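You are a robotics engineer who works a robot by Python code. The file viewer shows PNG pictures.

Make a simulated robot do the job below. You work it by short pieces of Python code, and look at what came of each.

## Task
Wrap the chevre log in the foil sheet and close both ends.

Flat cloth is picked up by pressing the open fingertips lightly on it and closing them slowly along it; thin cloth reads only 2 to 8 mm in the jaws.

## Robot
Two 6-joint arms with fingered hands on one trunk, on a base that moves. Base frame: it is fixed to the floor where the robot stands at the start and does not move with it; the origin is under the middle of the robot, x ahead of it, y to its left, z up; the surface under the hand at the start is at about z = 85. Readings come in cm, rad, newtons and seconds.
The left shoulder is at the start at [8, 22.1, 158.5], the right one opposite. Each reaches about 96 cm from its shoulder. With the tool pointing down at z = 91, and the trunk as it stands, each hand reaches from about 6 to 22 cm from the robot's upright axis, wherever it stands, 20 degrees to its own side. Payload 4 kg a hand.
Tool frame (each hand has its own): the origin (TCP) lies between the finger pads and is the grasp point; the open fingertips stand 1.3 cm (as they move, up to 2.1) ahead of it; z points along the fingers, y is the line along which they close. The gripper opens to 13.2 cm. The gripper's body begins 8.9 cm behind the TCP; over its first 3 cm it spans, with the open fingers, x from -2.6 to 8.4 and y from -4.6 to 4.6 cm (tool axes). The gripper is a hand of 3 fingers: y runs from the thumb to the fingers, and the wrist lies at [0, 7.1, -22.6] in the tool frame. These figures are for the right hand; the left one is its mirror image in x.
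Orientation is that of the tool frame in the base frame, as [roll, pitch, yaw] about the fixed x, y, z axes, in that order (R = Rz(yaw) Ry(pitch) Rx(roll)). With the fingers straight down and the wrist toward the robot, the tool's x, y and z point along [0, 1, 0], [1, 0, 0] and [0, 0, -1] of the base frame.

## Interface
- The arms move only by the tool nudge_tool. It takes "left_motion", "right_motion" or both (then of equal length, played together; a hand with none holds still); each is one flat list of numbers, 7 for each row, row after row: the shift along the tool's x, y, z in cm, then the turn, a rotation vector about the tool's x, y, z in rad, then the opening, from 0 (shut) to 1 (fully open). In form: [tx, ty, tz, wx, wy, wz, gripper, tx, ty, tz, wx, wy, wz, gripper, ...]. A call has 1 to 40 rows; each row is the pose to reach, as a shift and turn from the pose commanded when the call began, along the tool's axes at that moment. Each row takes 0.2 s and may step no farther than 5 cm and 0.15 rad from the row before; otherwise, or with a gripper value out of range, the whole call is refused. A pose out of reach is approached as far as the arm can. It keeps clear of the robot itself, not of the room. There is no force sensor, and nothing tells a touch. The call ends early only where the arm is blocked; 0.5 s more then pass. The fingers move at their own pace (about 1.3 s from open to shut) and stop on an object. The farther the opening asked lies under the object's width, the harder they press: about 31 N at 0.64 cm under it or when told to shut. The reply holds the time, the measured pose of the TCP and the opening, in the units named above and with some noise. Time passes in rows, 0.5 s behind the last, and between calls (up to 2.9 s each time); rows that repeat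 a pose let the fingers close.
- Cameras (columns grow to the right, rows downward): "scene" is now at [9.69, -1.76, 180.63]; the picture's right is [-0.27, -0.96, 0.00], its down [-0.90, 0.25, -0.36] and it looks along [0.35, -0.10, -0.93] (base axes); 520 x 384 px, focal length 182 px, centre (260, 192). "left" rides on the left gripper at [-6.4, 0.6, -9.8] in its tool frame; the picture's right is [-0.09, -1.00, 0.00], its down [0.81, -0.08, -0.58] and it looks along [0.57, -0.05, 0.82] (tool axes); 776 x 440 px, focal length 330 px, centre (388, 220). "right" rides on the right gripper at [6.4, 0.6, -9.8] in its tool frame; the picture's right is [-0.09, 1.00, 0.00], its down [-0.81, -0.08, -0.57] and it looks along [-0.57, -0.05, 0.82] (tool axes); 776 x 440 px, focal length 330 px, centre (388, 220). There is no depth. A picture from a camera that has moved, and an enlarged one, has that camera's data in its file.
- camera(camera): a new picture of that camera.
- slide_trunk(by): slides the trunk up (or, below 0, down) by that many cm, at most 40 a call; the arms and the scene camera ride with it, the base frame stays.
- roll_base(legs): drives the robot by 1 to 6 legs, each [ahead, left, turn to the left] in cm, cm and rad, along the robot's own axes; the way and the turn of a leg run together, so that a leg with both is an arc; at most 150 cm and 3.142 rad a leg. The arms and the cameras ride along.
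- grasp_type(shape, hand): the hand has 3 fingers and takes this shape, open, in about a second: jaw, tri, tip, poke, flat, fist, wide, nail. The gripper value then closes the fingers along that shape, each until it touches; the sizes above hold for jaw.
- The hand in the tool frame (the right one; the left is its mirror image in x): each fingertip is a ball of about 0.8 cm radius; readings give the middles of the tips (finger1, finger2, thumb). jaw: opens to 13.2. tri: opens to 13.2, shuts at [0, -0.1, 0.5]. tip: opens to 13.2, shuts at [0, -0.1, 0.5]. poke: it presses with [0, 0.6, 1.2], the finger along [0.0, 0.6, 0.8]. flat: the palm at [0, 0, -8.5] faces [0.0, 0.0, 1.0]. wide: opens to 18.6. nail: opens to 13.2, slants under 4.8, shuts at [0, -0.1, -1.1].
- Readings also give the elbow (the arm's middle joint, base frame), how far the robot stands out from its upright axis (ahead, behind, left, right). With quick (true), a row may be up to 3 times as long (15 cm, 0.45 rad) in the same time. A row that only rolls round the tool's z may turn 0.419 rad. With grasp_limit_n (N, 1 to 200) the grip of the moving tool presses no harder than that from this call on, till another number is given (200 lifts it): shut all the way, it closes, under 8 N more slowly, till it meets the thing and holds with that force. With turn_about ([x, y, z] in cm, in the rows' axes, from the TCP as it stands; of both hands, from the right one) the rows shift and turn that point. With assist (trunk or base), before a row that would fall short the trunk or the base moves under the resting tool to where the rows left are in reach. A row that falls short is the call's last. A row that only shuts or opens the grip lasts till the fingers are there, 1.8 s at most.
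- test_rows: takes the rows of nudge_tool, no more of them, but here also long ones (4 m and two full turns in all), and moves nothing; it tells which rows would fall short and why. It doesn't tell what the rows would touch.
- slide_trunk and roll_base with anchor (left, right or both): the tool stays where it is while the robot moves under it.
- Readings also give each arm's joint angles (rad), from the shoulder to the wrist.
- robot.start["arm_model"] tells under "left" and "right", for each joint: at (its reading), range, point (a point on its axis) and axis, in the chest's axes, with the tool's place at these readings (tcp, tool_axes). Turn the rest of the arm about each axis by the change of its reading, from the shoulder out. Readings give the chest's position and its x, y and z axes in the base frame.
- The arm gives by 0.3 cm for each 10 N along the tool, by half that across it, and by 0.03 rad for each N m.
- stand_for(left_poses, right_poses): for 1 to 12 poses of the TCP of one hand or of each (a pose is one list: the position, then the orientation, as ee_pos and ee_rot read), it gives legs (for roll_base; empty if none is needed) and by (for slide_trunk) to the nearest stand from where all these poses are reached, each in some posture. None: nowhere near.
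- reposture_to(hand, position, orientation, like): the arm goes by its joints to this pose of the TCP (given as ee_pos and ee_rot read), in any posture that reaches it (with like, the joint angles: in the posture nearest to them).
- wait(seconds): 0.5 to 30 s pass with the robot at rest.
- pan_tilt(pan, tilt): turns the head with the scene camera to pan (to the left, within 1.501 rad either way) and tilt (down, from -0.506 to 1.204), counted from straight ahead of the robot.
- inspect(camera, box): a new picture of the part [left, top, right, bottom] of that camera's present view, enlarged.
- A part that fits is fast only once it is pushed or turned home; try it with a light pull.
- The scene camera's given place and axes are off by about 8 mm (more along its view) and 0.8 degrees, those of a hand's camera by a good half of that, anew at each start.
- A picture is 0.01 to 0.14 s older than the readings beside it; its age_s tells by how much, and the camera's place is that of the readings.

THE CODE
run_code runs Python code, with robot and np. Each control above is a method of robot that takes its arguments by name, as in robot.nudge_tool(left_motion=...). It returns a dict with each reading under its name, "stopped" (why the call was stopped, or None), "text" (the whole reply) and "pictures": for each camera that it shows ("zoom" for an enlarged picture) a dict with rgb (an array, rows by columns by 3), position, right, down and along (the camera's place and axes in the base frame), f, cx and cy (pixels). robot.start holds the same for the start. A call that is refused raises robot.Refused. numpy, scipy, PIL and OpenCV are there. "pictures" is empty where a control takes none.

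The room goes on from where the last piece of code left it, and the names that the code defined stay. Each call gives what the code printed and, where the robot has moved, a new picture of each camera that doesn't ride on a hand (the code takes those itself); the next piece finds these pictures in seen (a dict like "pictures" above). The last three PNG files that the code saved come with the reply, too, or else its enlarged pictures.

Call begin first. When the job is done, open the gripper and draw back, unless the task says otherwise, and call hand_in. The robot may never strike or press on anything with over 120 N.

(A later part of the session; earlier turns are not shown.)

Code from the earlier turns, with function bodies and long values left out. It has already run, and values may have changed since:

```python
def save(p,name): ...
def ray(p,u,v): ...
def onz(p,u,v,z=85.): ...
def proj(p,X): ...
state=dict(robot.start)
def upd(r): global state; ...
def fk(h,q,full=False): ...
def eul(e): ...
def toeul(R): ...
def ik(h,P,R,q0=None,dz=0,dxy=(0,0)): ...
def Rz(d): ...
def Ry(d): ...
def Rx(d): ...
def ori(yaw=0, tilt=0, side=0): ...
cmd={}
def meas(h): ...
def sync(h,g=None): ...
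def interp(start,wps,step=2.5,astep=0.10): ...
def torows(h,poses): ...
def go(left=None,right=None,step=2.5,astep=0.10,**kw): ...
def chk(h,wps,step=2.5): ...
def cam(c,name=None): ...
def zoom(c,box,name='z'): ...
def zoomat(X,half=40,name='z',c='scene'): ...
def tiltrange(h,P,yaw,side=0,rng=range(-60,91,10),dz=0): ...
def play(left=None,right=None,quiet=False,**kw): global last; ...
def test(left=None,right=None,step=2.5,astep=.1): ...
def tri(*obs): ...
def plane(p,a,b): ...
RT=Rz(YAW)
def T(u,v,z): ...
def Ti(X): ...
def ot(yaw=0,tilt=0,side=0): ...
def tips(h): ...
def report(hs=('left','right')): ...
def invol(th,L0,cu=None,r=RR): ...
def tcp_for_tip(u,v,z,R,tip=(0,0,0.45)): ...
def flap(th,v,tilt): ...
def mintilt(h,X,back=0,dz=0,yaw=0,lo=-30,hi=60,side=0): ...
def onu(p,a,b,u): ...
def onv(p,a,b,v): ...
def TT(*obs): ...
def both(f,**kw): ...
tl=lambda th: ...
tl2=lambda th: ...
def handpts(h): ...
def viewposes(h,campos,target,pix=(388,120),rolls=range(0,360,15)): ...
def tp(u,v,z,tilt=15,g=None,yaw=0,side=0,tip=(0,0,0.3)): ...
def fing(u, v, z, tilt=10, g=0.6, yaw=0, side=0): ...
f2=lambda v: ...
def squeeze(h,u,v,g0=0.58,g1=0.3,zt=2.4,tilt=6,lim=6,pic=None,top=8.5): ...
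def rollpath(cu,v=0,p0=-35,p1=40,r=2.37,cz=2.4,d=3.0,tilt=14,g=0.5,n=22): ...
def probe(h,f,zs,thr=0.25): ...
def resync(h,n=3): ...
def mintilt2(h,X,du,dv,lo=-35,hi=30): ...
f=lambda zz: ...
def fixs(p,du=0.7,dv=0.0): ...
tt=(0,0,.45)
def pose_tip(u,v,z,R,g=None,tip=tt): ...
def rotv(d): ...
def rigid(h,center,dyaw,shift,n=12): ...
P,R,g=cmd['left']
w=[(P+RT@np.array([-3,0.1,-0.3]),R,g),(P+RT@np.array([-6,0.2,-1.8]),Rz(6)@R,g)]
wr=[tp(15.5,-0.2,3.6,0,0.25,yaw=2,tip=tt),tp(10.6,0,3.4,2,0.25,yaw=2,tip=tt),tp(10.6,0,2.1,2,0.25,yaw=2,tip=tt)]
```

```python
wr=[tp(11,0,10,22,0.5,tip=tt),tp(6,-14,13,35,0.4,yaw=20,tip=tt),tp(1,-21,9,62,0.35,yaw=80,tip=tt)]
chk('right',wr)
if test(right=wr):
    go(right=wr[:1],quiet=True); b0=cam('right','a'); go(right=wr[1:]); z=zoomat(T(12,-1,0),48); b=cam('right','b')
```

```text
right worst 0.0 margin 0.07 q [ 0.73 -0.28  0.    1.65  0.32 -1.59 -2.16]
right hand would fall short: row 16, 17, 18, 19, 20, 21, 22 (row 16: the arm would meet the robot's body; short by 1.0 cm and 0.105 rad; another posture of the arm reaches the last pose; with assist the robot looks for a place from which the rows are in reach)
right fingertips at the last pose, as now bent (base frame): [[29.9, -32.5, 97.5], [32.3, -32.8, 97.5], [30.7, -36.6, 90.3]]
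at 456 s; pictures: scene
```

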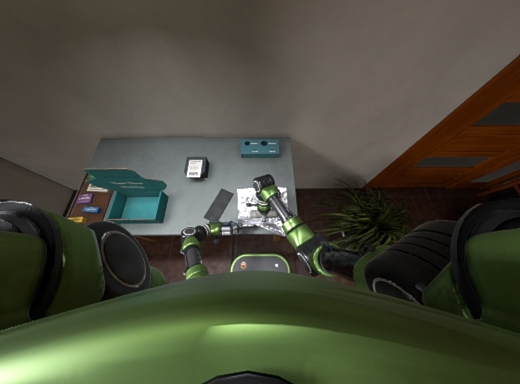

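```python
go(right=wr[:1],quiet=True); b0=cam('right','a')
go(right=[tp(10,-12,14,32,0.4,yaw=10,tip=tt)],quiet=True)
r=upd(robot.roll_base(legs=[[-9,0,0]],anchor='both')); print(r['stopped'],state['robot x, y, heading'],[k for k in r if 'short' in k or 'reach' in k])
resync('right',1);resync('left',1);report()
chk('right',wr[1:])
if test(right=wr[1:]):
    go(right=wr[1:]); z=zoomat(T(12,-1,0),44); b=cam('right','b')
```

```text
None [-9.56, -13.74, 0.058] []
left: T=[ 1.92 12.45  7.15] err=[0. 0. 0.] aerr=[-0. -0. -0.] gap=0.02 tips=[[0.94, 11.96, 6.43], [2.55, 11.77, 8.21], [2.25, 12.15, 6.86]]
right: T=[  9.62 -12.21  14.4 ] err=[-0.02 -0.01  0.01] aerr=[ 0.  0. -0.] gap=5.33 tips=[[12.5, -10.49, 15.78], [12.89, -12.85, 15.78], [6.81, -12.74, 12.08]]
right worst 0.0 margin 0.19 q [ 0.55 -0.08  0.    1.47  0.36 -1.54 -1.99]
right: T=[  0.88 -21.61   9.28] err=[-0.05 -0.22  0.07] aerr=[ 0.18 -0.15 -0.08] gap=4.67 tips=[[0.04, -19.44, 11.77], [2.37, -19.91, 11.92], [0.69, -22.77, 6.18]]
at 469 s; pictures: scene, a.png, z.png, b.png
```

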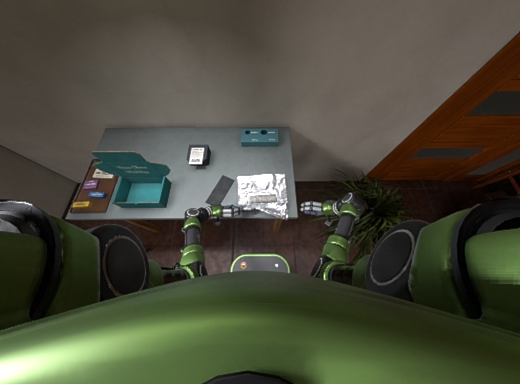

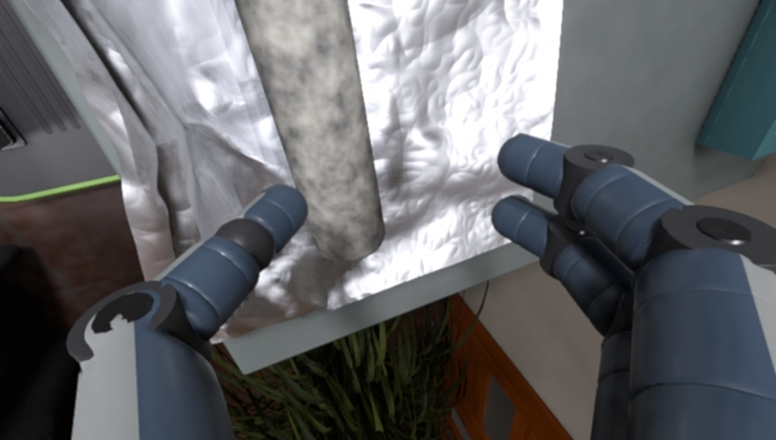

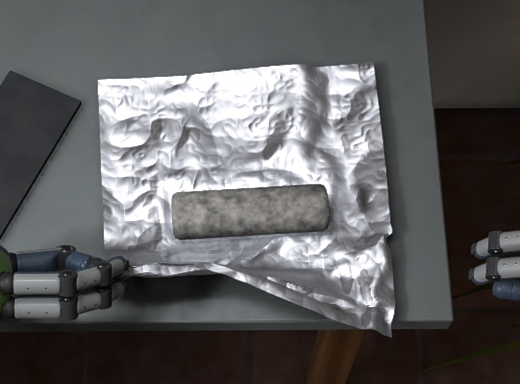

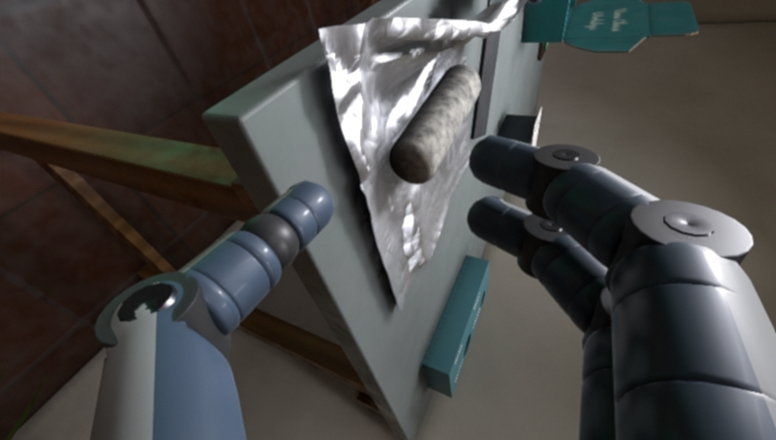

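```python
zf=fixs(z)
print('NR',TT((b,319,29),(zf,391,336)),'log',Ti(onz(zf,172,215,87.3)),Ti(onz(zf,330,207,87.3)),'far',Ti(onz(zf,98,80,86)),Ti(onz(zf,373,62,86)))
P,R,g=cmd['left']
w=[(P+RT@np.array([2.5,0,1.7]),R,g),(P+RT@np.array([5.3,0,2.4]),R,g)]
if test(left=w): go(left=w,step=0.5)
z=zoomat(T(12,-1,0),44); b=cam('right','b'); a=cam('left','a')
```

```text
NR (array([ -2.2 , -12.56,   1.25]), [0.51, 0.51]) log [9.7  7.35 2.3 ] [10.48 -7.48  2.3 ] far [24.83 15.16  1.  ] [ 26.85 -12.6    1.  ]
left: T=[ 7.22 12.31  9.42] err=[ 0.   -0.13 -0.13] aerr=[0.04 0.06 0.04] gap=0.02 tips=[[6.16, 11.77, 8.74], [7.85, 11.64, 10.48], [7.55, 12.01, 9.13]]
at 475 s; pictures: scene, z.png, b.png, a.png
```

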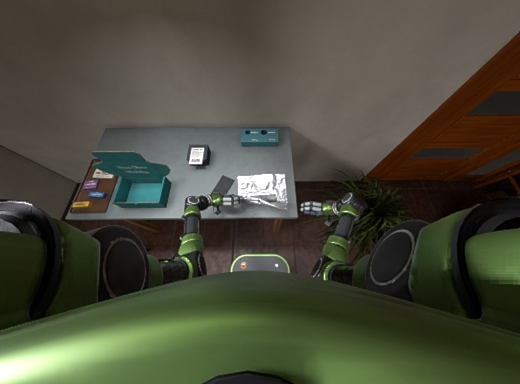

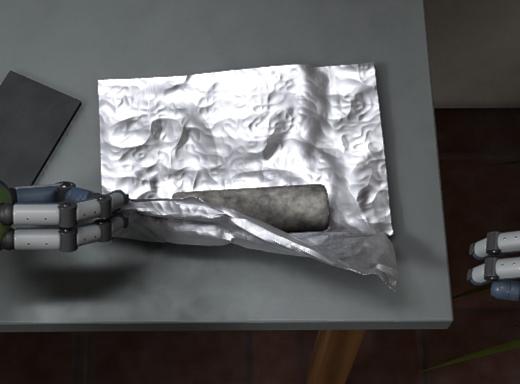

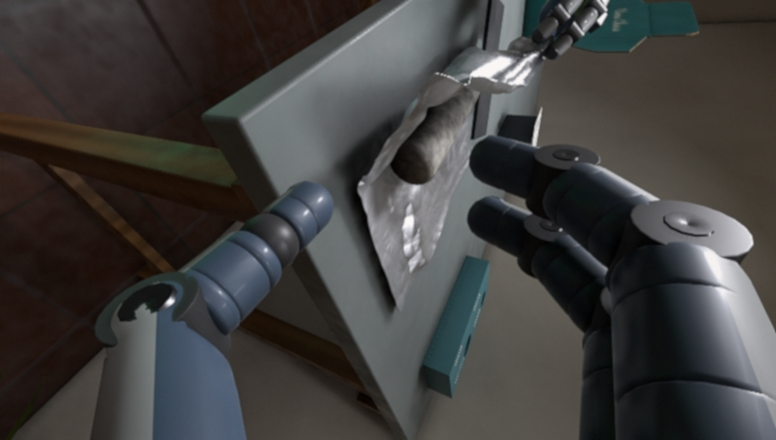

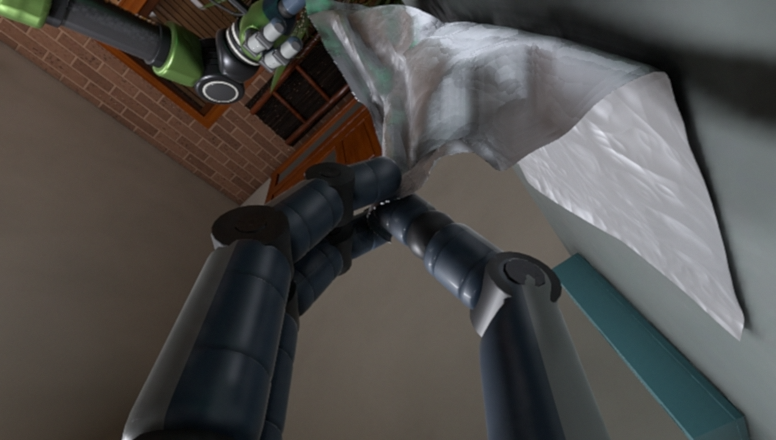

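```python
zf=fixs(z)
print('NR',TT((b,435,72),(zf,396,291),(a,307,12)))
print('side fold',TT((b,360,186),(zf,391,234)))
print(onv(b,405,118,-13.3),onv(b,420,95,-13))
RR0=ot(90,85)
q=state['right_joint angles']
for ro,(u,zz) in [(45,(1.5,6.5)),(90,(7.5,9.7)),(135,(12,8)),(180,(13.5,5)),(210,(13.4,3.5))]:
    q,e=ik('right',*pose_tip(u,-12,zz,rotv(ro)@RR0)[:2],q); print(ro,round(e,2),q)
q=state['left_joint angles']
RLc=rotv(45)@cmd['left'][1]; print(RT.T@RLc)
for ro,(u,zz) in [(-45,(7.5,9.5)),(-30,(12,8)),(0,(13.5,5)),(30,(13.4,3.5))]:
    q,e=ik('left',*pose_tip(u,12,zz,rotv(ro)@RLc)[:2],q); print(ro,round(e,2),q)
```

```text
NR (array([  0.54, -12.08,   7.93]), [0.85, 0.18, 0.93])
side fold (array([  8.01, -13.12,   1.36]), [0.11, 0.11])
[  1.83 -13.3    6.08] [  0.59 -13.     7.  ]
45 0.84 [ 0.35  0.49  0.    0.21  0.51 -1.64 -1.8 ]
90 7.09 [ 0.31  0.64  0.    0.04  0.62 -2.01 -1.16]
135 16.16 [ 0.26  0.59  0.    0.03  1.17 -2.01 -0.27]
180 14.93 [ 0.34  0.41  0.    0.27  1.82 -2.01  0.85]
210 12.96 [ 0.38  0.39  0.    0.21  1.97 -1.82  1.26]
[[ 1.   -0.01 -0.04]
 [-0.04 -0.17 -0.99]
 [ 0.    0.99 -0.17]]
-45 0.0 [ 0.3  -0.02  0.    1.14  1.13 -1.02 -2.79]
-30 0.0 [ 0.25  0.18  0.    0.9   0.96 -1.06 -2.54]
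0 1.18 [ 0.21  0.57  0.    0.21  0.77 -1.1  -2.28]
30 5.75 [ 0.19  0.59  0.    0.21  0.58 -1.38 -1.82]
at 475 s; pictures: none, as the robot has not moved
```

```python
def thumb(u,v,z,tilt=15,g=0.9,yaw=0,side=0):
    return tp(u,v,z,tilt,g,yaw,side,tip=(0,-(g*13.2/2+0.85),0.42))
wr=[tp(3,-22,14,42,0.9,yaw=30,tip=tt),thumb(-1.5,-7.5,11,32)]
chk('right',wr)
if test(right=wr):
    go(right=wr,quiet=True)
    r=upd(robot.roll_base(legs=[[6,0,0]],anchor='both')); print(r['stopped'],state['robot x, y, heading'],[k for k in r if 'short' in k or 'reach' in k])
    resync('right',1);resync('left',1);report()
wr=[thumb(-1,-7.5,7,25),thumb(0.5,-7.5,5.2,20)]
w2=[thumb(3.5,-7.5,6.3,20),thumb(7,-7.5,7.2,20),thumb(10.5,-7.5,6.6,22,0.7),thumb(13,-7.5,5.2,22,0.6)]
chk('right',wr+w2)
if test(right=wr):
    go(right=wr,step=1); b=cam('right','b'); z=zoomat(T(12,-1,0),44)
```

```text
right worst 0.0 margin 0.14 q [-0.42 -0.19  0.    1.92  0.06 -1.86  0.43]
None [-3.2, -13.82, 0.054] []
left: T=[ 7.23 12.25  9.65] err=[0. 0. 0.] aerr=[-0. -0. -0.] gap=0.02 tips=[[6.16, 11.71, 8.97], [7.86, 11.58, 10.71], [7.56, 11.95, 9.36]]
right: T=[ 3.92 -7.79 15.1 ] err=[0. 0. 0.] aerr=[-0. -0.  0.] gap=11.89 tips=[[9.87, -6.59, 18.23], [10.01, -9.02, 18.22], [-1.69, -7.73, 11.24]]
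right worst 0.0 margin 0.08 q [-0.31  0.12  0.    1.39  0.1  -1.81  0.31]
right: T=[ 6.83 -7.43  7.89] err=[ 0.09  0.07 -0.03] aerr=[-0.   -0.03 -0.01] gap=11.89 tips=[[13.31, -6.23, 9.71], [13.44, -8.66, 9.67], [0.55, -7.38, 5.28]]
at 488 s; pictures: scene, b.png, z.png
```

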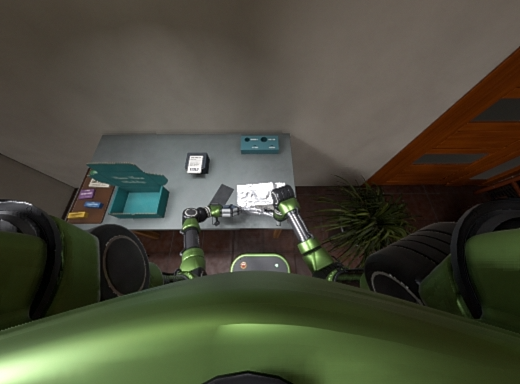

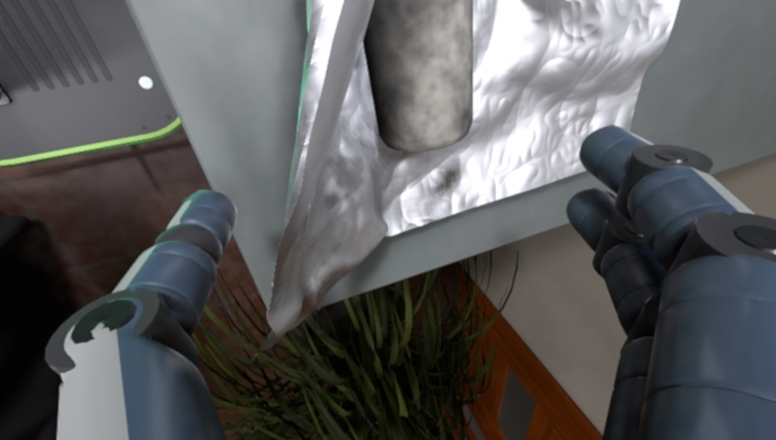

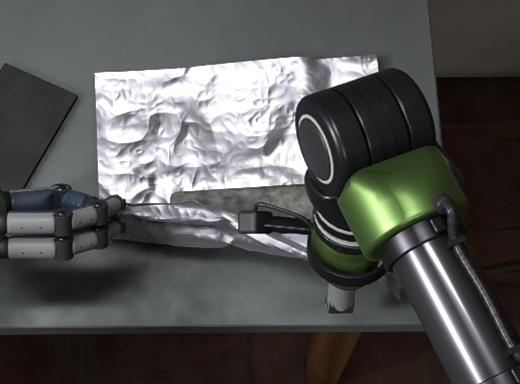

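```python
go(right=[thumb(0.7,-9,5.4,20),thumb(3.5,-9,6.5,20),thumb(6.3,-9,7.3,20)],step=0.5); b=cam('right','a')
RLc=rotv(45)@cmd['left'][1]
wl=[pose_tip(9.8,11.9,9.0,rotv(-38)@RLc,0)+(7,),pose_tip(12.0,11.9,7.8,rotv(-25)@RLc,0)+(7,)]
wr=[thumb(8.7,-9,7.5,21,0.8)+(7,),thumb(10.8,-9,7.2,22,0.7)+(7,)]
if test(wl,wr):
    go(left=wl,right=wr); b=cam('right','b'); z=zoomat(T(14,-1,0),44)
```

```text
right: T=[12.38 -9.06  9.98] err=[-0.15 -0.06 -0.04] aerr=[-0.   -0.03 -0.01] gap=11.89 tips=[[18.86, -7.86, 11.8], [18.99, -10.29, 11.76], [6.1, -9.01, 7.37]]
left: T=[12.05 12.46  7.83] err=[ 0.07  0.11 -0.05] aerr=[-0.18 -0.03  0.09] gap=0.02 tips=[[10.82, 11.91, 7.56], [13.07, 11.77, 8.55], [12.15, 12.15, 7.51]]
right: T=[15.62 -8.74  9.62] err=[-0.1   0.26 -0.02] aerr=[-0.11  0.14 -0.01] gap=9.36 tips=[[20.88, -7.5, 11.22], [20.98, -9.99, 11.21], [10.62, -8.77, 7.17]]
at 498 s; pictures: scene, a.png, b.png, z.png
```

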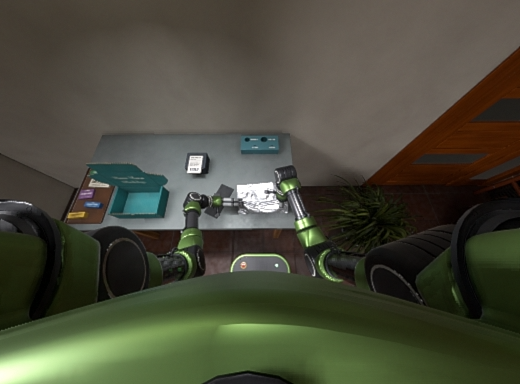

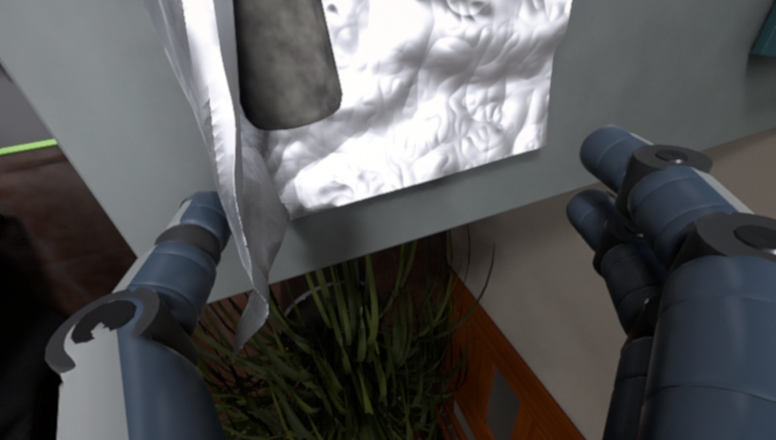

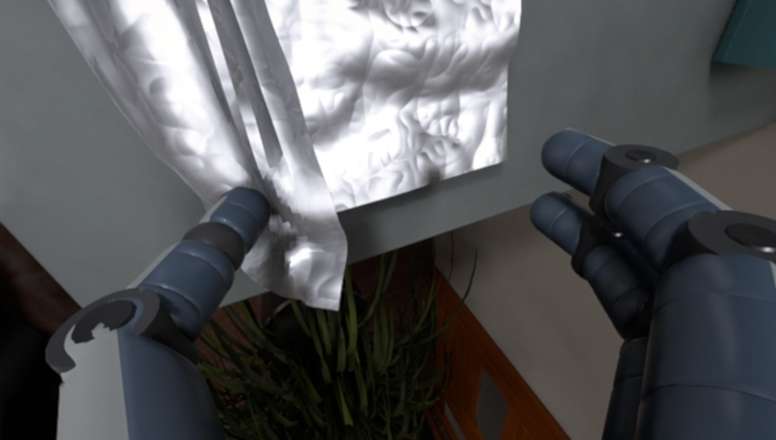

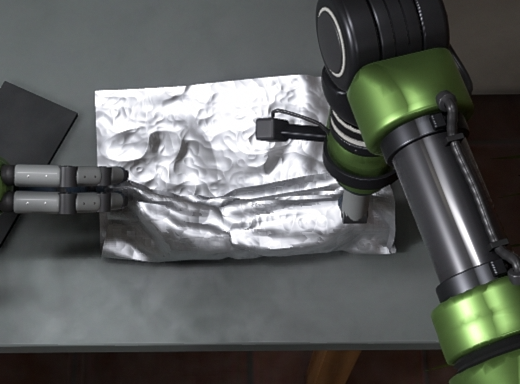

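```python
wl=[pose_tip(13.3,11.9,6.3,rotv(-8)@RLc,0)+(5,),pose_tip(13.7,11.9,4.8,rotv(12)@RLc,0)+(5,)]
wr=[thumb(12.6,-9,6.6,22,0.6)+(5,),thumb(14,-9,5.4,22,0.5)+(5,)]
chk('left',wl)
if test(wl,wr):
    go(left=wl,right=wr); b=cam('right','b'); a=cam('left','a'); z=zoomat(T(14,-1,0),44)
```

```text
left worst 0.0 margin 0.31 q [ 0.23  0.46  0.    0.34  0.66 -1.28 -2.11]
left: T=[13.82 12.48  4.71] err=[ 0.09  0.14 -0.16] aerr=[-0.14 -0.22 -0.2 ] gap=0.02 tips=[[12.67, 11.94, 5.23], [14.92, 11.76, 4.54], [13.71, 12.17, 4.39]]
right: T=[17.62 -8.96  7.35] err=[-0.07  0.04  0.01] aerr=[-0.11  0.14 -0.01] gap=6.62 tips=[[21.57, -7.78, 8.4], [21.65, -10.2, 8.39], [13.96, -8.92, 5.43]]
at 505 s; pictures: scene, b.png, a.png, z.png
```

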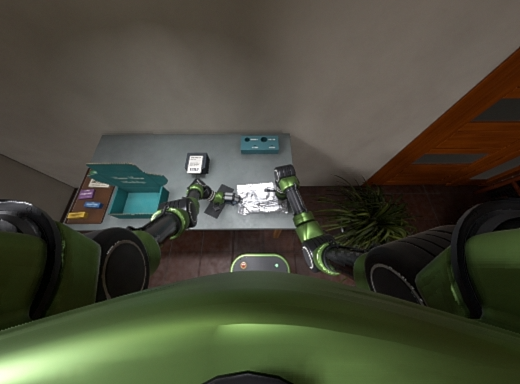

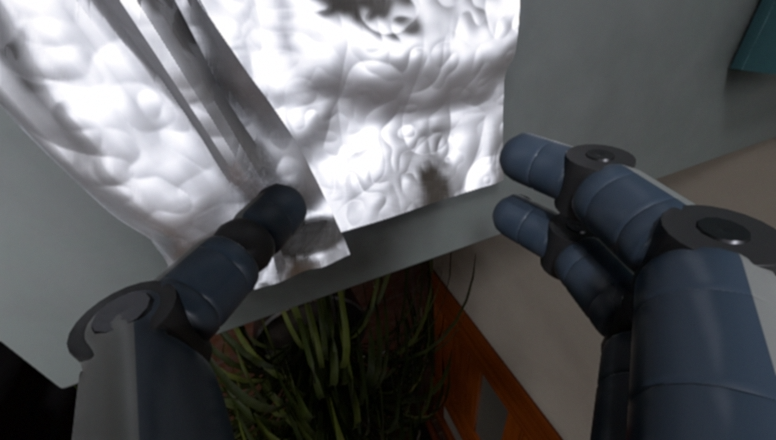

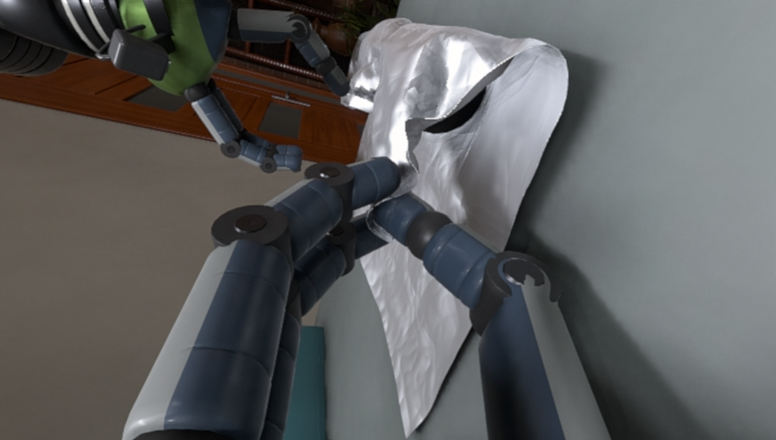

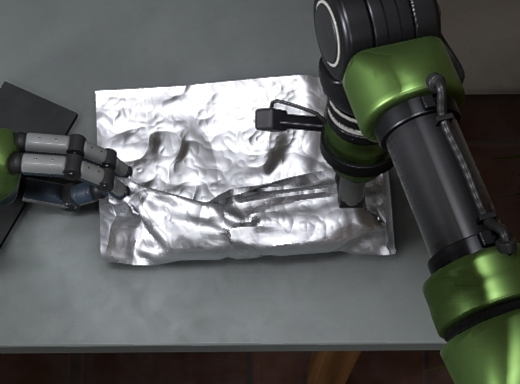

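```python
go(left=[(None,None,0.17,4),(None,None,0.17,2)],quiet=True)
P,R,g=cmd['left']
go(left=[(P-R[:,2]*4.5,R,0.17)],right=[thumb(13.5,-9,8.5,22,0.5)],step=0.8,quiet=True); a=cam('left','a'); b=cam('right','b')
z=zoomat(T(14,-1,0),44)
```

```text
at 513 s; pictures: scene, a.png, b.png, z.png
```

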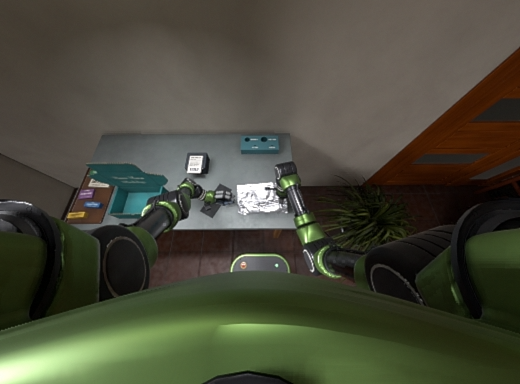

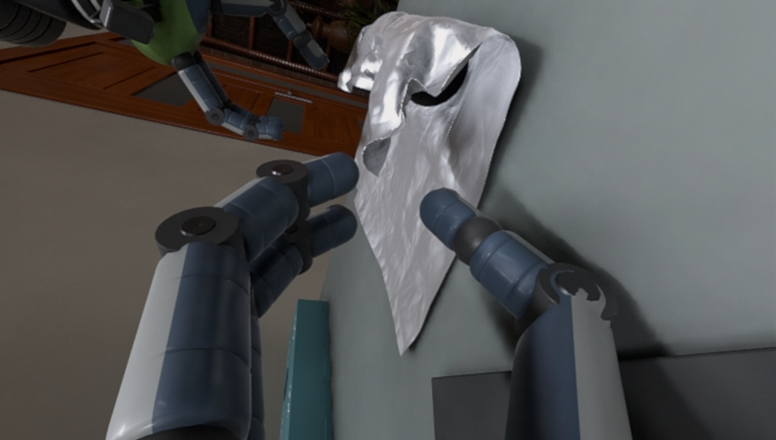

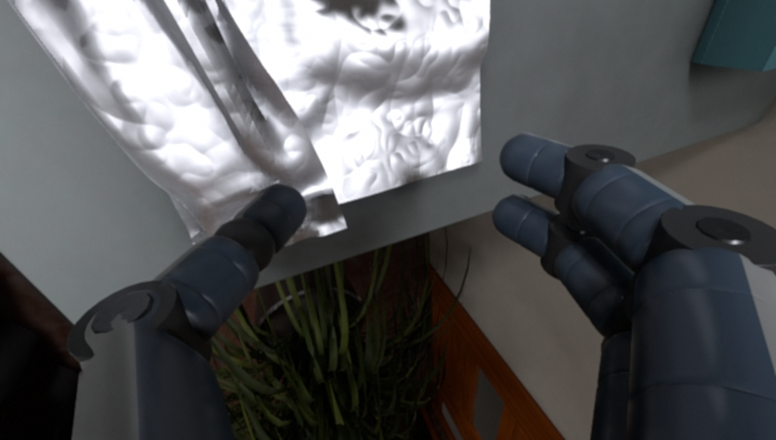

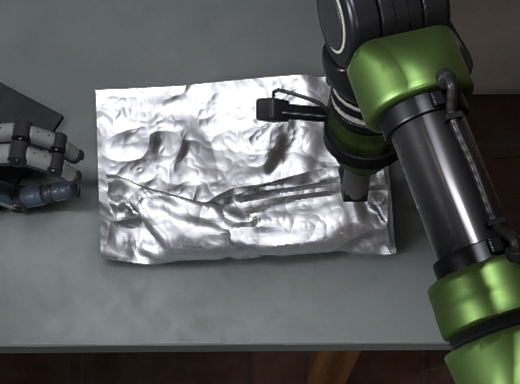

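```python
P,R,g=cmd['left']
wl=[(P+RT@np.array([-2,4,3]),R,0.6)]
if test(left=wl): go(left=wl,quiet=True)
def squeeze(h,u,v,g0=0.55,g1=0.3,zt=2.4,tilt=6,lim=6,pic=None,top=8.5,yaw=0,toptilt=16):
    ok=go(**{h:[tp(u,v,top,toptilt,g0,yaw,tip=(0,0,.5))]},quiet=True)
    ok=ok and go(**{h:[tp(u,v,zt,tilt,g0,yaw,tip=(0,0,.5))]},step=0.8,quiet=True)
    ok=ok and go(**{h:[(None,None,g1,5),(None,None,g1,4)]},grasp_limit_n=lim)
    p=cam(h,pic) if pic else None
    ok=ok and go(**{h:[(None,None,g0,4)]},quiet=True)
    ok=ok and go(**{h:[tp(u,v,top,toptilt,g0,yaw,tip=(0,0,.5))]},step=1.5,quiet=True)
    return p
go(right=[tp(11,-6,10,22,0.55,tip=tt)],quiet=True)
squeeze('right',10.4,-4.3,g0=0.52,zt=2.8,yaw=4,pic='a')
a=cam('left','b'); b=cam('right','c')
```

```text
right: T=[10.22 -4.19  3.4 ] err=[-0.13  0.11  0.1 ] aerr=[-0.    0.06  0.  ] gap=4.51 tips=[[13.32, -2.8, 3.21], [13.54, -5.2, 3.22], [7.27, -4.42, 2.59]]
at 525 s; pictures: scene, a.png, b.png, c.png
```

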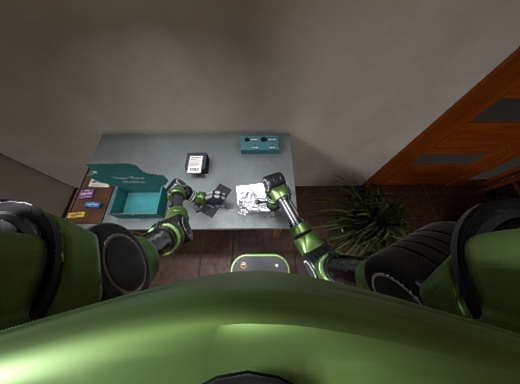

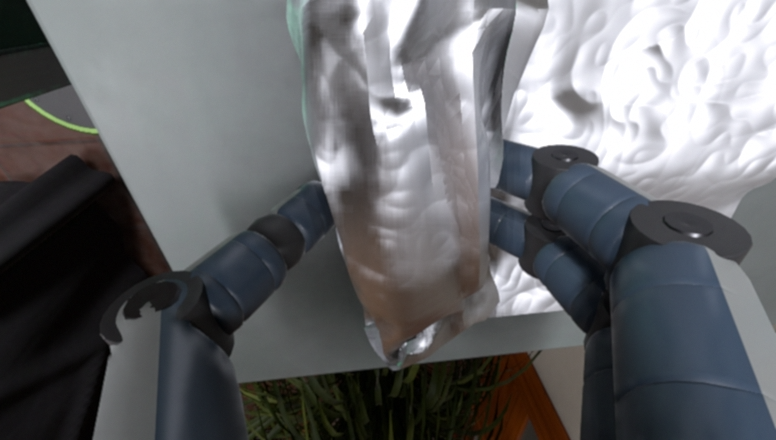

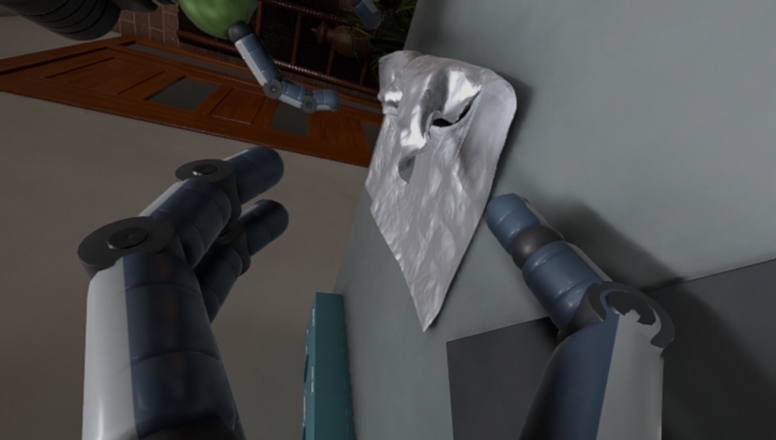

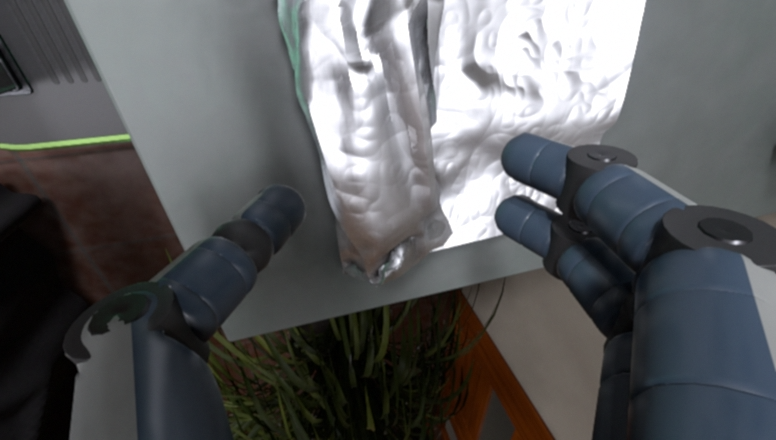

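```python
squeeze('right',10.2,0.7,g0=0.52,zt=2.9,yaw=4,pic='a')
squeeze('right',9.9,5.3,g0=0.52,zt=2.9,yaw=4,pic='b')
go(right=[tp(8,-6,12,28,0.6,tip=tt),tp(4,-20,13,36,0.6,tip=tt)],quiet=True)
z=zoomat(T(14,-1,0),38)
```

```text
right: T=[9.97 0.78 3.29] err=[-0.17  0.08 -0.11] aerr=[-0.27 -0.18  0.  ] gap=4.43 tips=[[12.95, 2.21, 3.1], [13.21, -0.32, 3.17], [7.04, 0.54, 2.55]]
right: T=[9.86 5.26 3.46] err=[ 0.01 -0.03  0.06] aerr=[-0.01  0.12  0.12] gap=4.21 tips=[[12.77, 6.72, 3.33], [12.97, 4.24, 3.3], [7.01, 5.05, 2.78]]
at 548 s; pictures: scene, a.png, b.png, z.png
```

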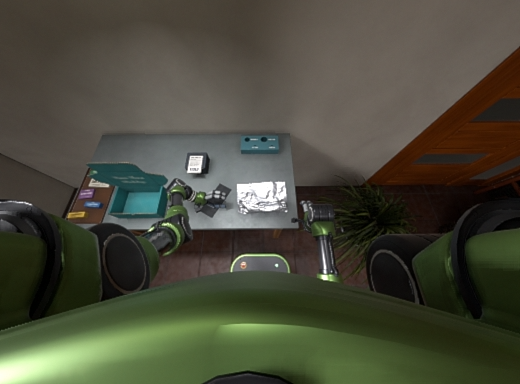

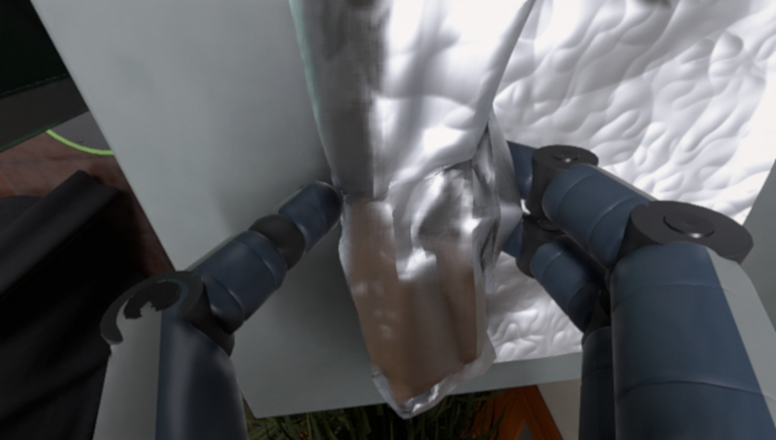

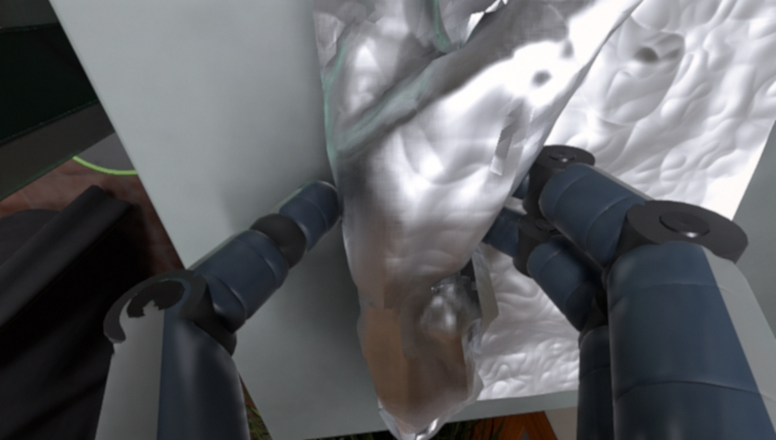

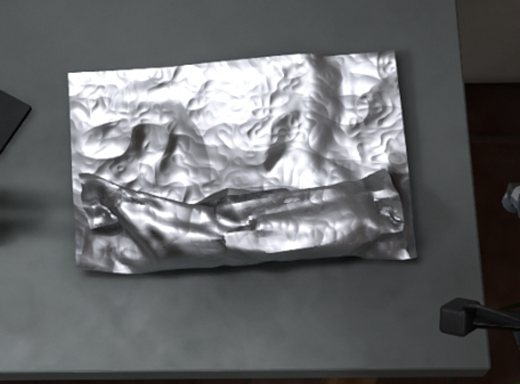

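```python
P,R,g=cmd['left']
wl=[(P+RT@np.array([-4,5,6]),R,0.6),tp(2,28,15,38,0.6,yaw=-20,tip=tt)]
chk('left',wl)
if test(left=wl): go(left=wl,quiet=True)
go(left=[tp(9,12,11,22,0.5,tip=tt)],quiet=True)
a=cam('left','c')
squeeze('left',9.9,8.3,g0=0.45,g1=0.33,zt=2.4,yaw=4,pic='a')
go(left=[tp(8,14,12,28,0.6,tip=tt),tp(4,24,13,36,0.6,tip=tt)],quiet=True)
z=zoomat(T(14,-1,0),38)
```

```text
left worst 0.0 margin 0.13 q [ 0.36 -0.51  0.    2.15 -0.02 -1.67 -0.7 ]
left hand would fall short: row 17, 18 (row 17: the arm would meet the robot's body; short by 0.6 cm and 0.122 rad; no clear posture reaches the last pose from here; it does with the base 7.1 cm ahead and 7.1 to the left; it does with the tool turned by [0.07, 0.244, 0.0] rad about the base axes; with assist the robot looks for a place from which the rows are in reach)
left fingertips at the last pose, as now bent (base frame): [[32.4, 12.3, 102.6], [33.0, 14.6, 102.7], [25.4, 15.7, 96.9]]
left: T=[9.9  8.43 2.8 ] err=[ 0.05  0.13 -0.1 ] aerr=[-0.06  0.   -0.11] gap=3.6 tips=[[12.75, 7.37, 2.62], [12.41, 9.8, 2.6], [7.43, 8.31, 2.13]]
at 564 s; pictures: scene, c.png, a.png, z.png
```

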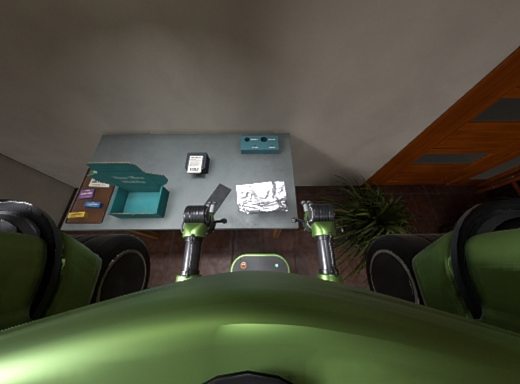

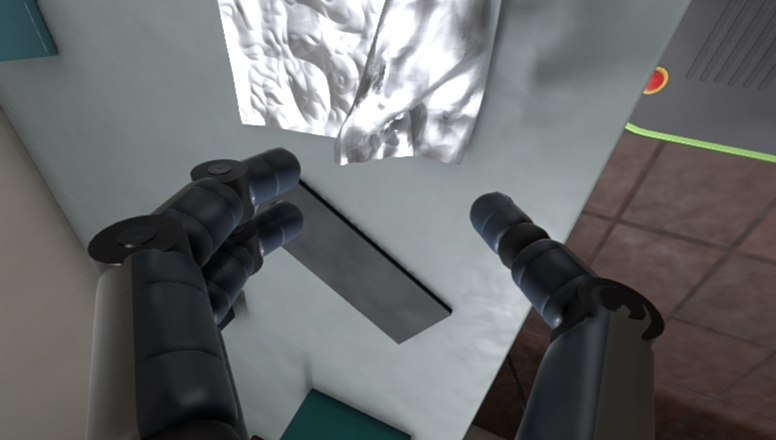

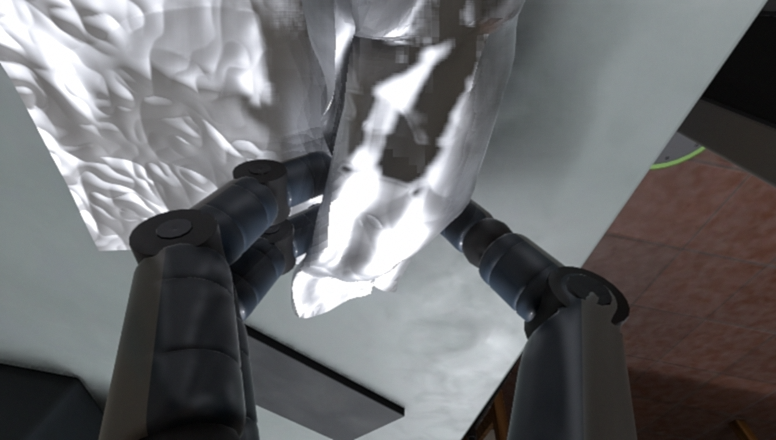

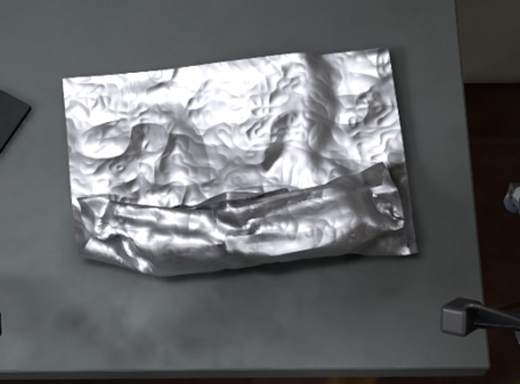

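```python
u0,v0=10.1,0.8
pre=[tp(8,-6,12,28,0.55,tip=tt),tp(u0,v0,8.5,16,0.55,yaw=5,tip=tt),tp(u0,v0,2.2,3,0.55,yaw=5,tip=tt)]
rot=[tp(u0,v0,2.7,3,0.3,yaw=5,tip=tt)]+[tp(u0+1.5*s,v0,2.7,3,0.3,yaw=5-95*s,tip=tt) for s in np.linspace(0,1,25)[1:]]
chk('right',pre+rot)
assert test(right=pre+rot)
go(right=pre[:2],quiet=True); go(right=pre[2:],step=0.8,quiet=True)
go(right=[(None,None,0.28,5),(None,None,0.28,4)],grasp_limit_n=8); b=cam('right','a')
go(right=[(w[0],w[1],0.28) for w in rot],step=0.3); b=cam('right','b'); z=zoomat(T(12,-1,0),44)
```

```text
right worst 0.0 margin 0.07 q [-0.4   0.07  0.    1.3   0.65 -1.18  1.77]
right: T=[10.05  0.69  2.59] err=[-0.03 -0.11 -0.06] aerr=[-0.    0.04  0.15] gap=4.62 tips=[[13.07, 2.18, 2.27], [13.33, -0.22, 2.31], [7.0, 0.43, 2.05]]
right: T=[11.41  0.68  3.24] err=[-0.19 -0.14  0.09] aerr=[-0.13 -0.23  0.09] gap=4.56 tips=[[12.64, -2.46, 2.94], [10.22, -2.51, 2.97], [11.43, 3.74, 2.69]]
at 578 s; pictures: scene, a.png, b.png, z.png
```

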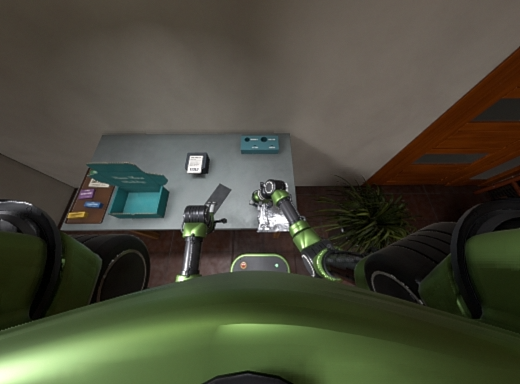

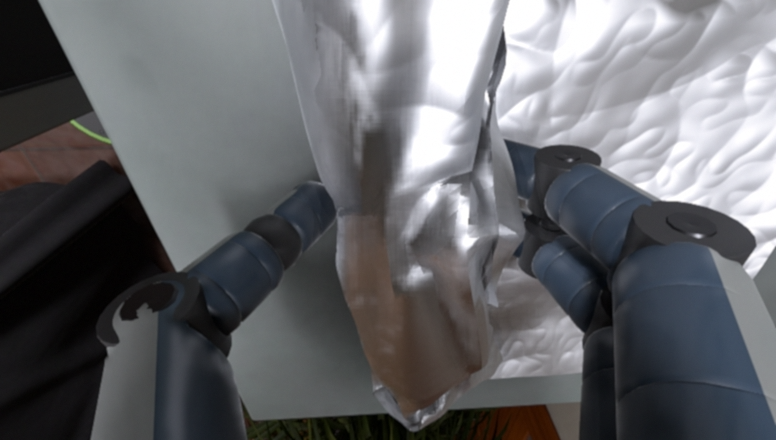

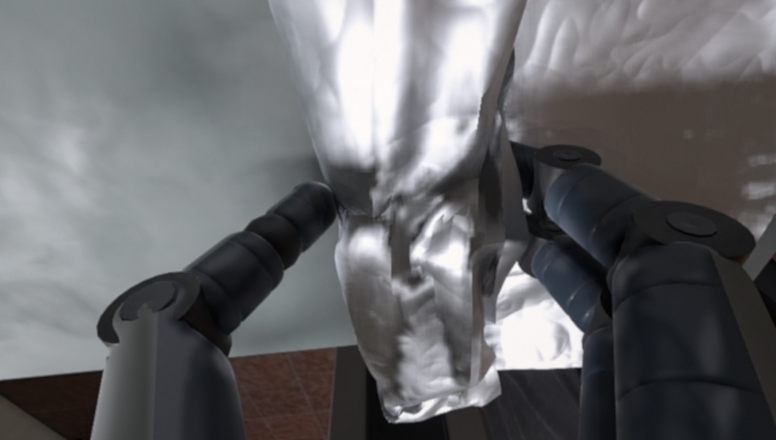

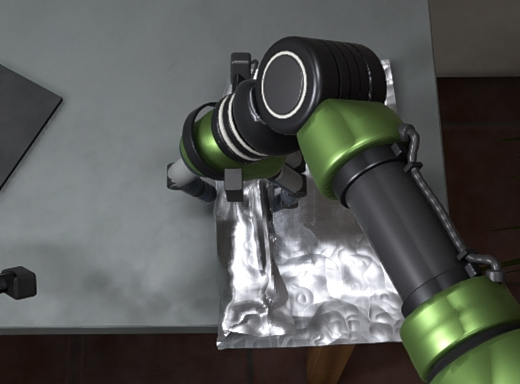

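```python
rot=[tp(11.6+1.1*s,0.8-0.8*s,2.7,3,0.28,yaw=-90-50*s,tip=tt) for s in np.linspace(0,1,14)[1:]]
up=[tp(12.7,0,2.2,3,0.28,yaw=-140,tip=tt),tp(12.7,0,8.5,3,0.5,yaw=-140,tip=tt)]
chk('right',rot+up); assert test(right=rot+up)
go(right=rot); go(right=up[:1],step=0.2,quiet=True)
go(right=[(None,None,0.42,3),(None,None,0.55,4)],quiet=True)
go(right=[(up[1][0],up[1][1],0.55)],step=1.0,quiet=True); b=cam('right','a')
w=[tp(10,-8,12,10,0.55,yaw=-80,tip=tt),tp(4,-21,13,36,0.6,yaw=-10,tip=tt)]
chk('right',w); z=zoomat(T(10,-1,0),44)
```

```text
right worst 0.0 margin 0.16 q [-0.47 -0.04  0.    1.6   0.18 -0.94  2.85]
right: T=[12.59 -0.12  3.  ] err=[-0.13 -0.13 -0.15] aerr=[ 0.06 -0.16  0.08] gap=4.56 tips=[[10.97, -3.07, 2.68], [9.37, -1.25, 2.72], [14.94, 1.84, 2.47]]
right worst 0.0 margin 0.22 q [-0.03 -0.47  0.    2.07  0.01 -1.68  0.2 ]
at 590 s; pictures: scene, a.png, z.png
```

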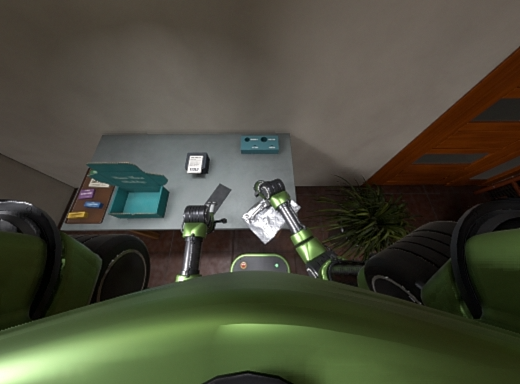

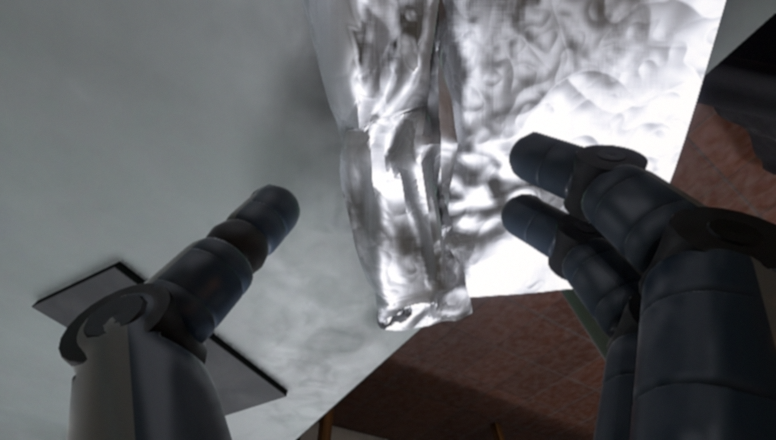

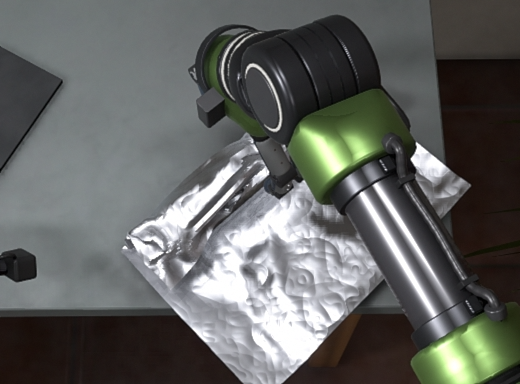

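```python
assert test(right=w); go(right=w,astep=0.13,quiet=True)
pre=[tp(9,10,12,25,0.55,yaw=20,tip=tt),tp(12.6,-0.1,8.5,10,0.55,yaw=40,tip=tt),tp(12.6,-0.1,2.2,4,0.55,yaw=40,tip=tt)]
rot=[tp(12.6,-0.1,2.7,4,0.28,yaw=40,tip=tt)]+[tp(12.6,-0.1,2.7,4,0.28,yaw=40-40*s,tip=tt) for s in np.linspace(0,1,11)[1:]]
chk('left',pre+rot); assert test(left=pre+rot)
go(left=pre[:2],quiet=True); a=cam('left','c'); go(left=pre[2:],step=0.8,quiet=True)
go(left=[(None,None,0.28,5),(None,None,0.28,4)],grasp_limit_n=8)
go(left=rot,step=0.3); a=cam('left','a'); z=zoomat(T(8,-1,0),44)
```

```text
left worst 0.0 margin 0.15 q [-0.51  0.38  0.    0.89  0.31 -1.82  0.51]
left: T=[12.75 -0.15  2.57] err=[ 0.18 -0.03 -0.08] aerr=[ 0.15 -0.    0.21] gap=4.67 tips=[[15.95, 1.09, 2.26], [14.3, 2.76, 2.28], [10.49, -2.14, 1.87]]
left: T=[12.55 -0.03  2.94] err=[-0.02  0.07 -0.21] aerr=[-0.    0.3   0.28] gap=4.6 tips=[[15.79, -1.14, 2.61], [15.6, 1.2, 2.63], [9.53, -0.11, 2.26]]
at 607 s; pictures: scene, c.png, a.png, z.png
```

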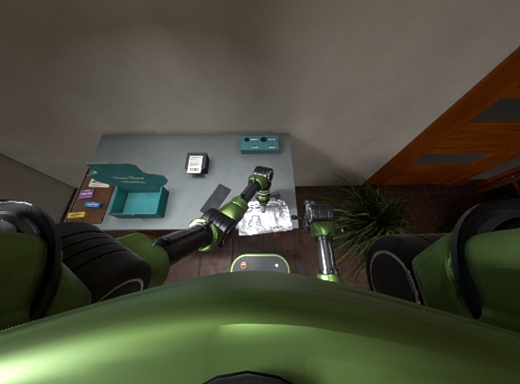

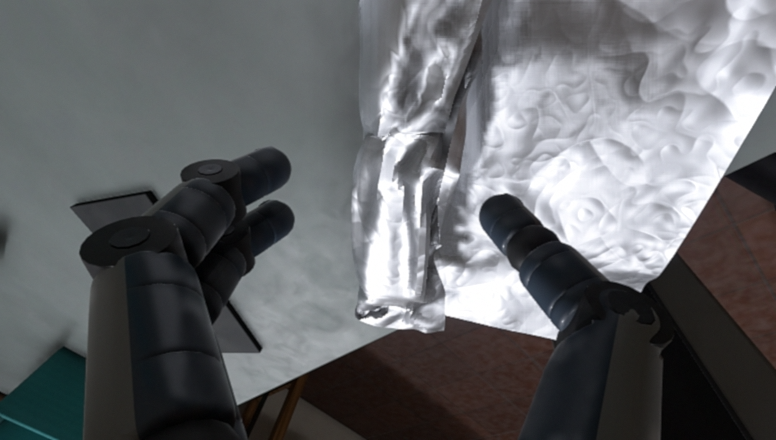

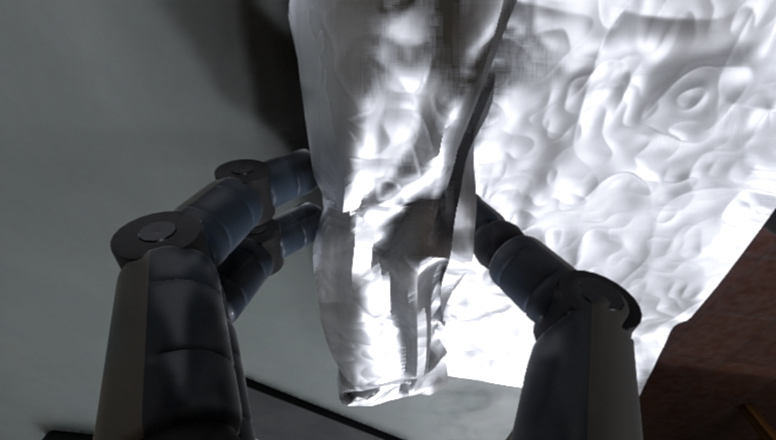

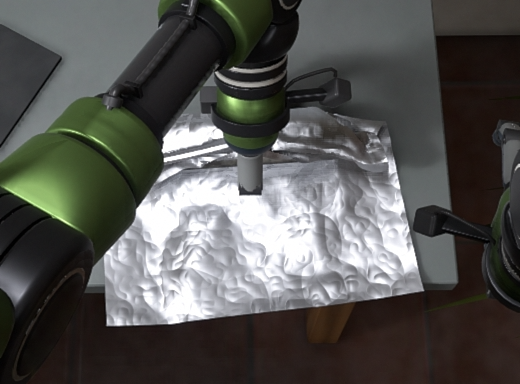

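```python
go(left=[tp(12.0,0.3,2.7,4,0.28,yaw=-6,tip=tt)],step=0.2,astep=0.03,quiet=True)
go(left=[tp(12.0,0.3,2.25,4,0.28,yaw=-6,tip=tt)],step=0.2)
go(left=[(None,None,0.42,3),(None,None,0.58,4)],quiet=True)
go(left=[tp(12.0,0.3,8.5,12,0.58,yaw=-6,tip=tt)],step=1.0,quiet=True); a=cam('left','a')
```

```text
left: T=[11.92  0.45  2.59] err=[-0.05  0.15 -0.11] aerr=[-0.   -0.04  0.09] gap=4.6 tips=[[15.03, -0.99, 2.28], [15.09, 1.35, 2.29], [8.91, 0.71, 1.9]]
at 617 s; pictures: scene, a.png
```

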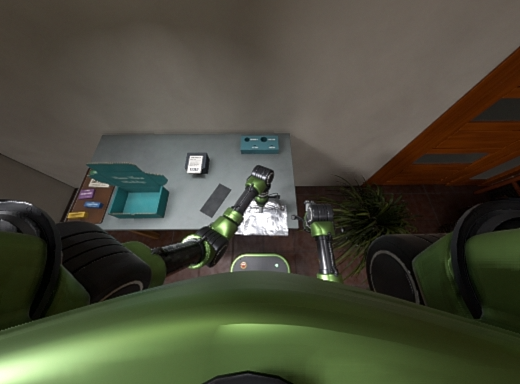

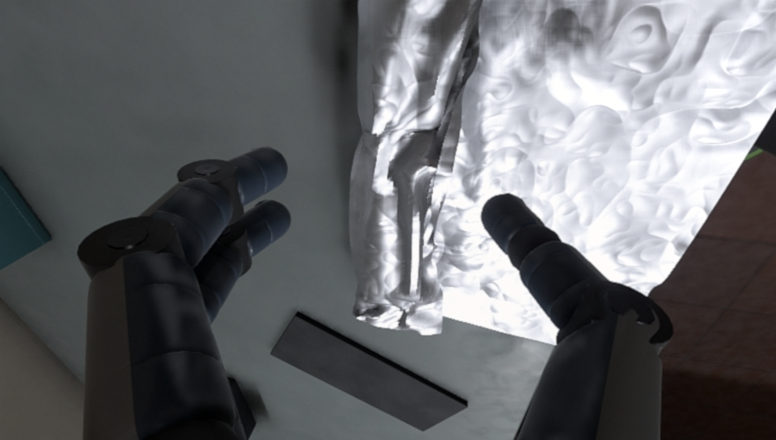

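```python
go(left=[tp(9,12,12,28,0.6,tip=tt),tp(4,23,13,36,0.6,tip=tt)],quiet=True)
z=zoomat(T(8,-1,0),40)
```

```text
at 620 s; pictures: scene, z.png
```

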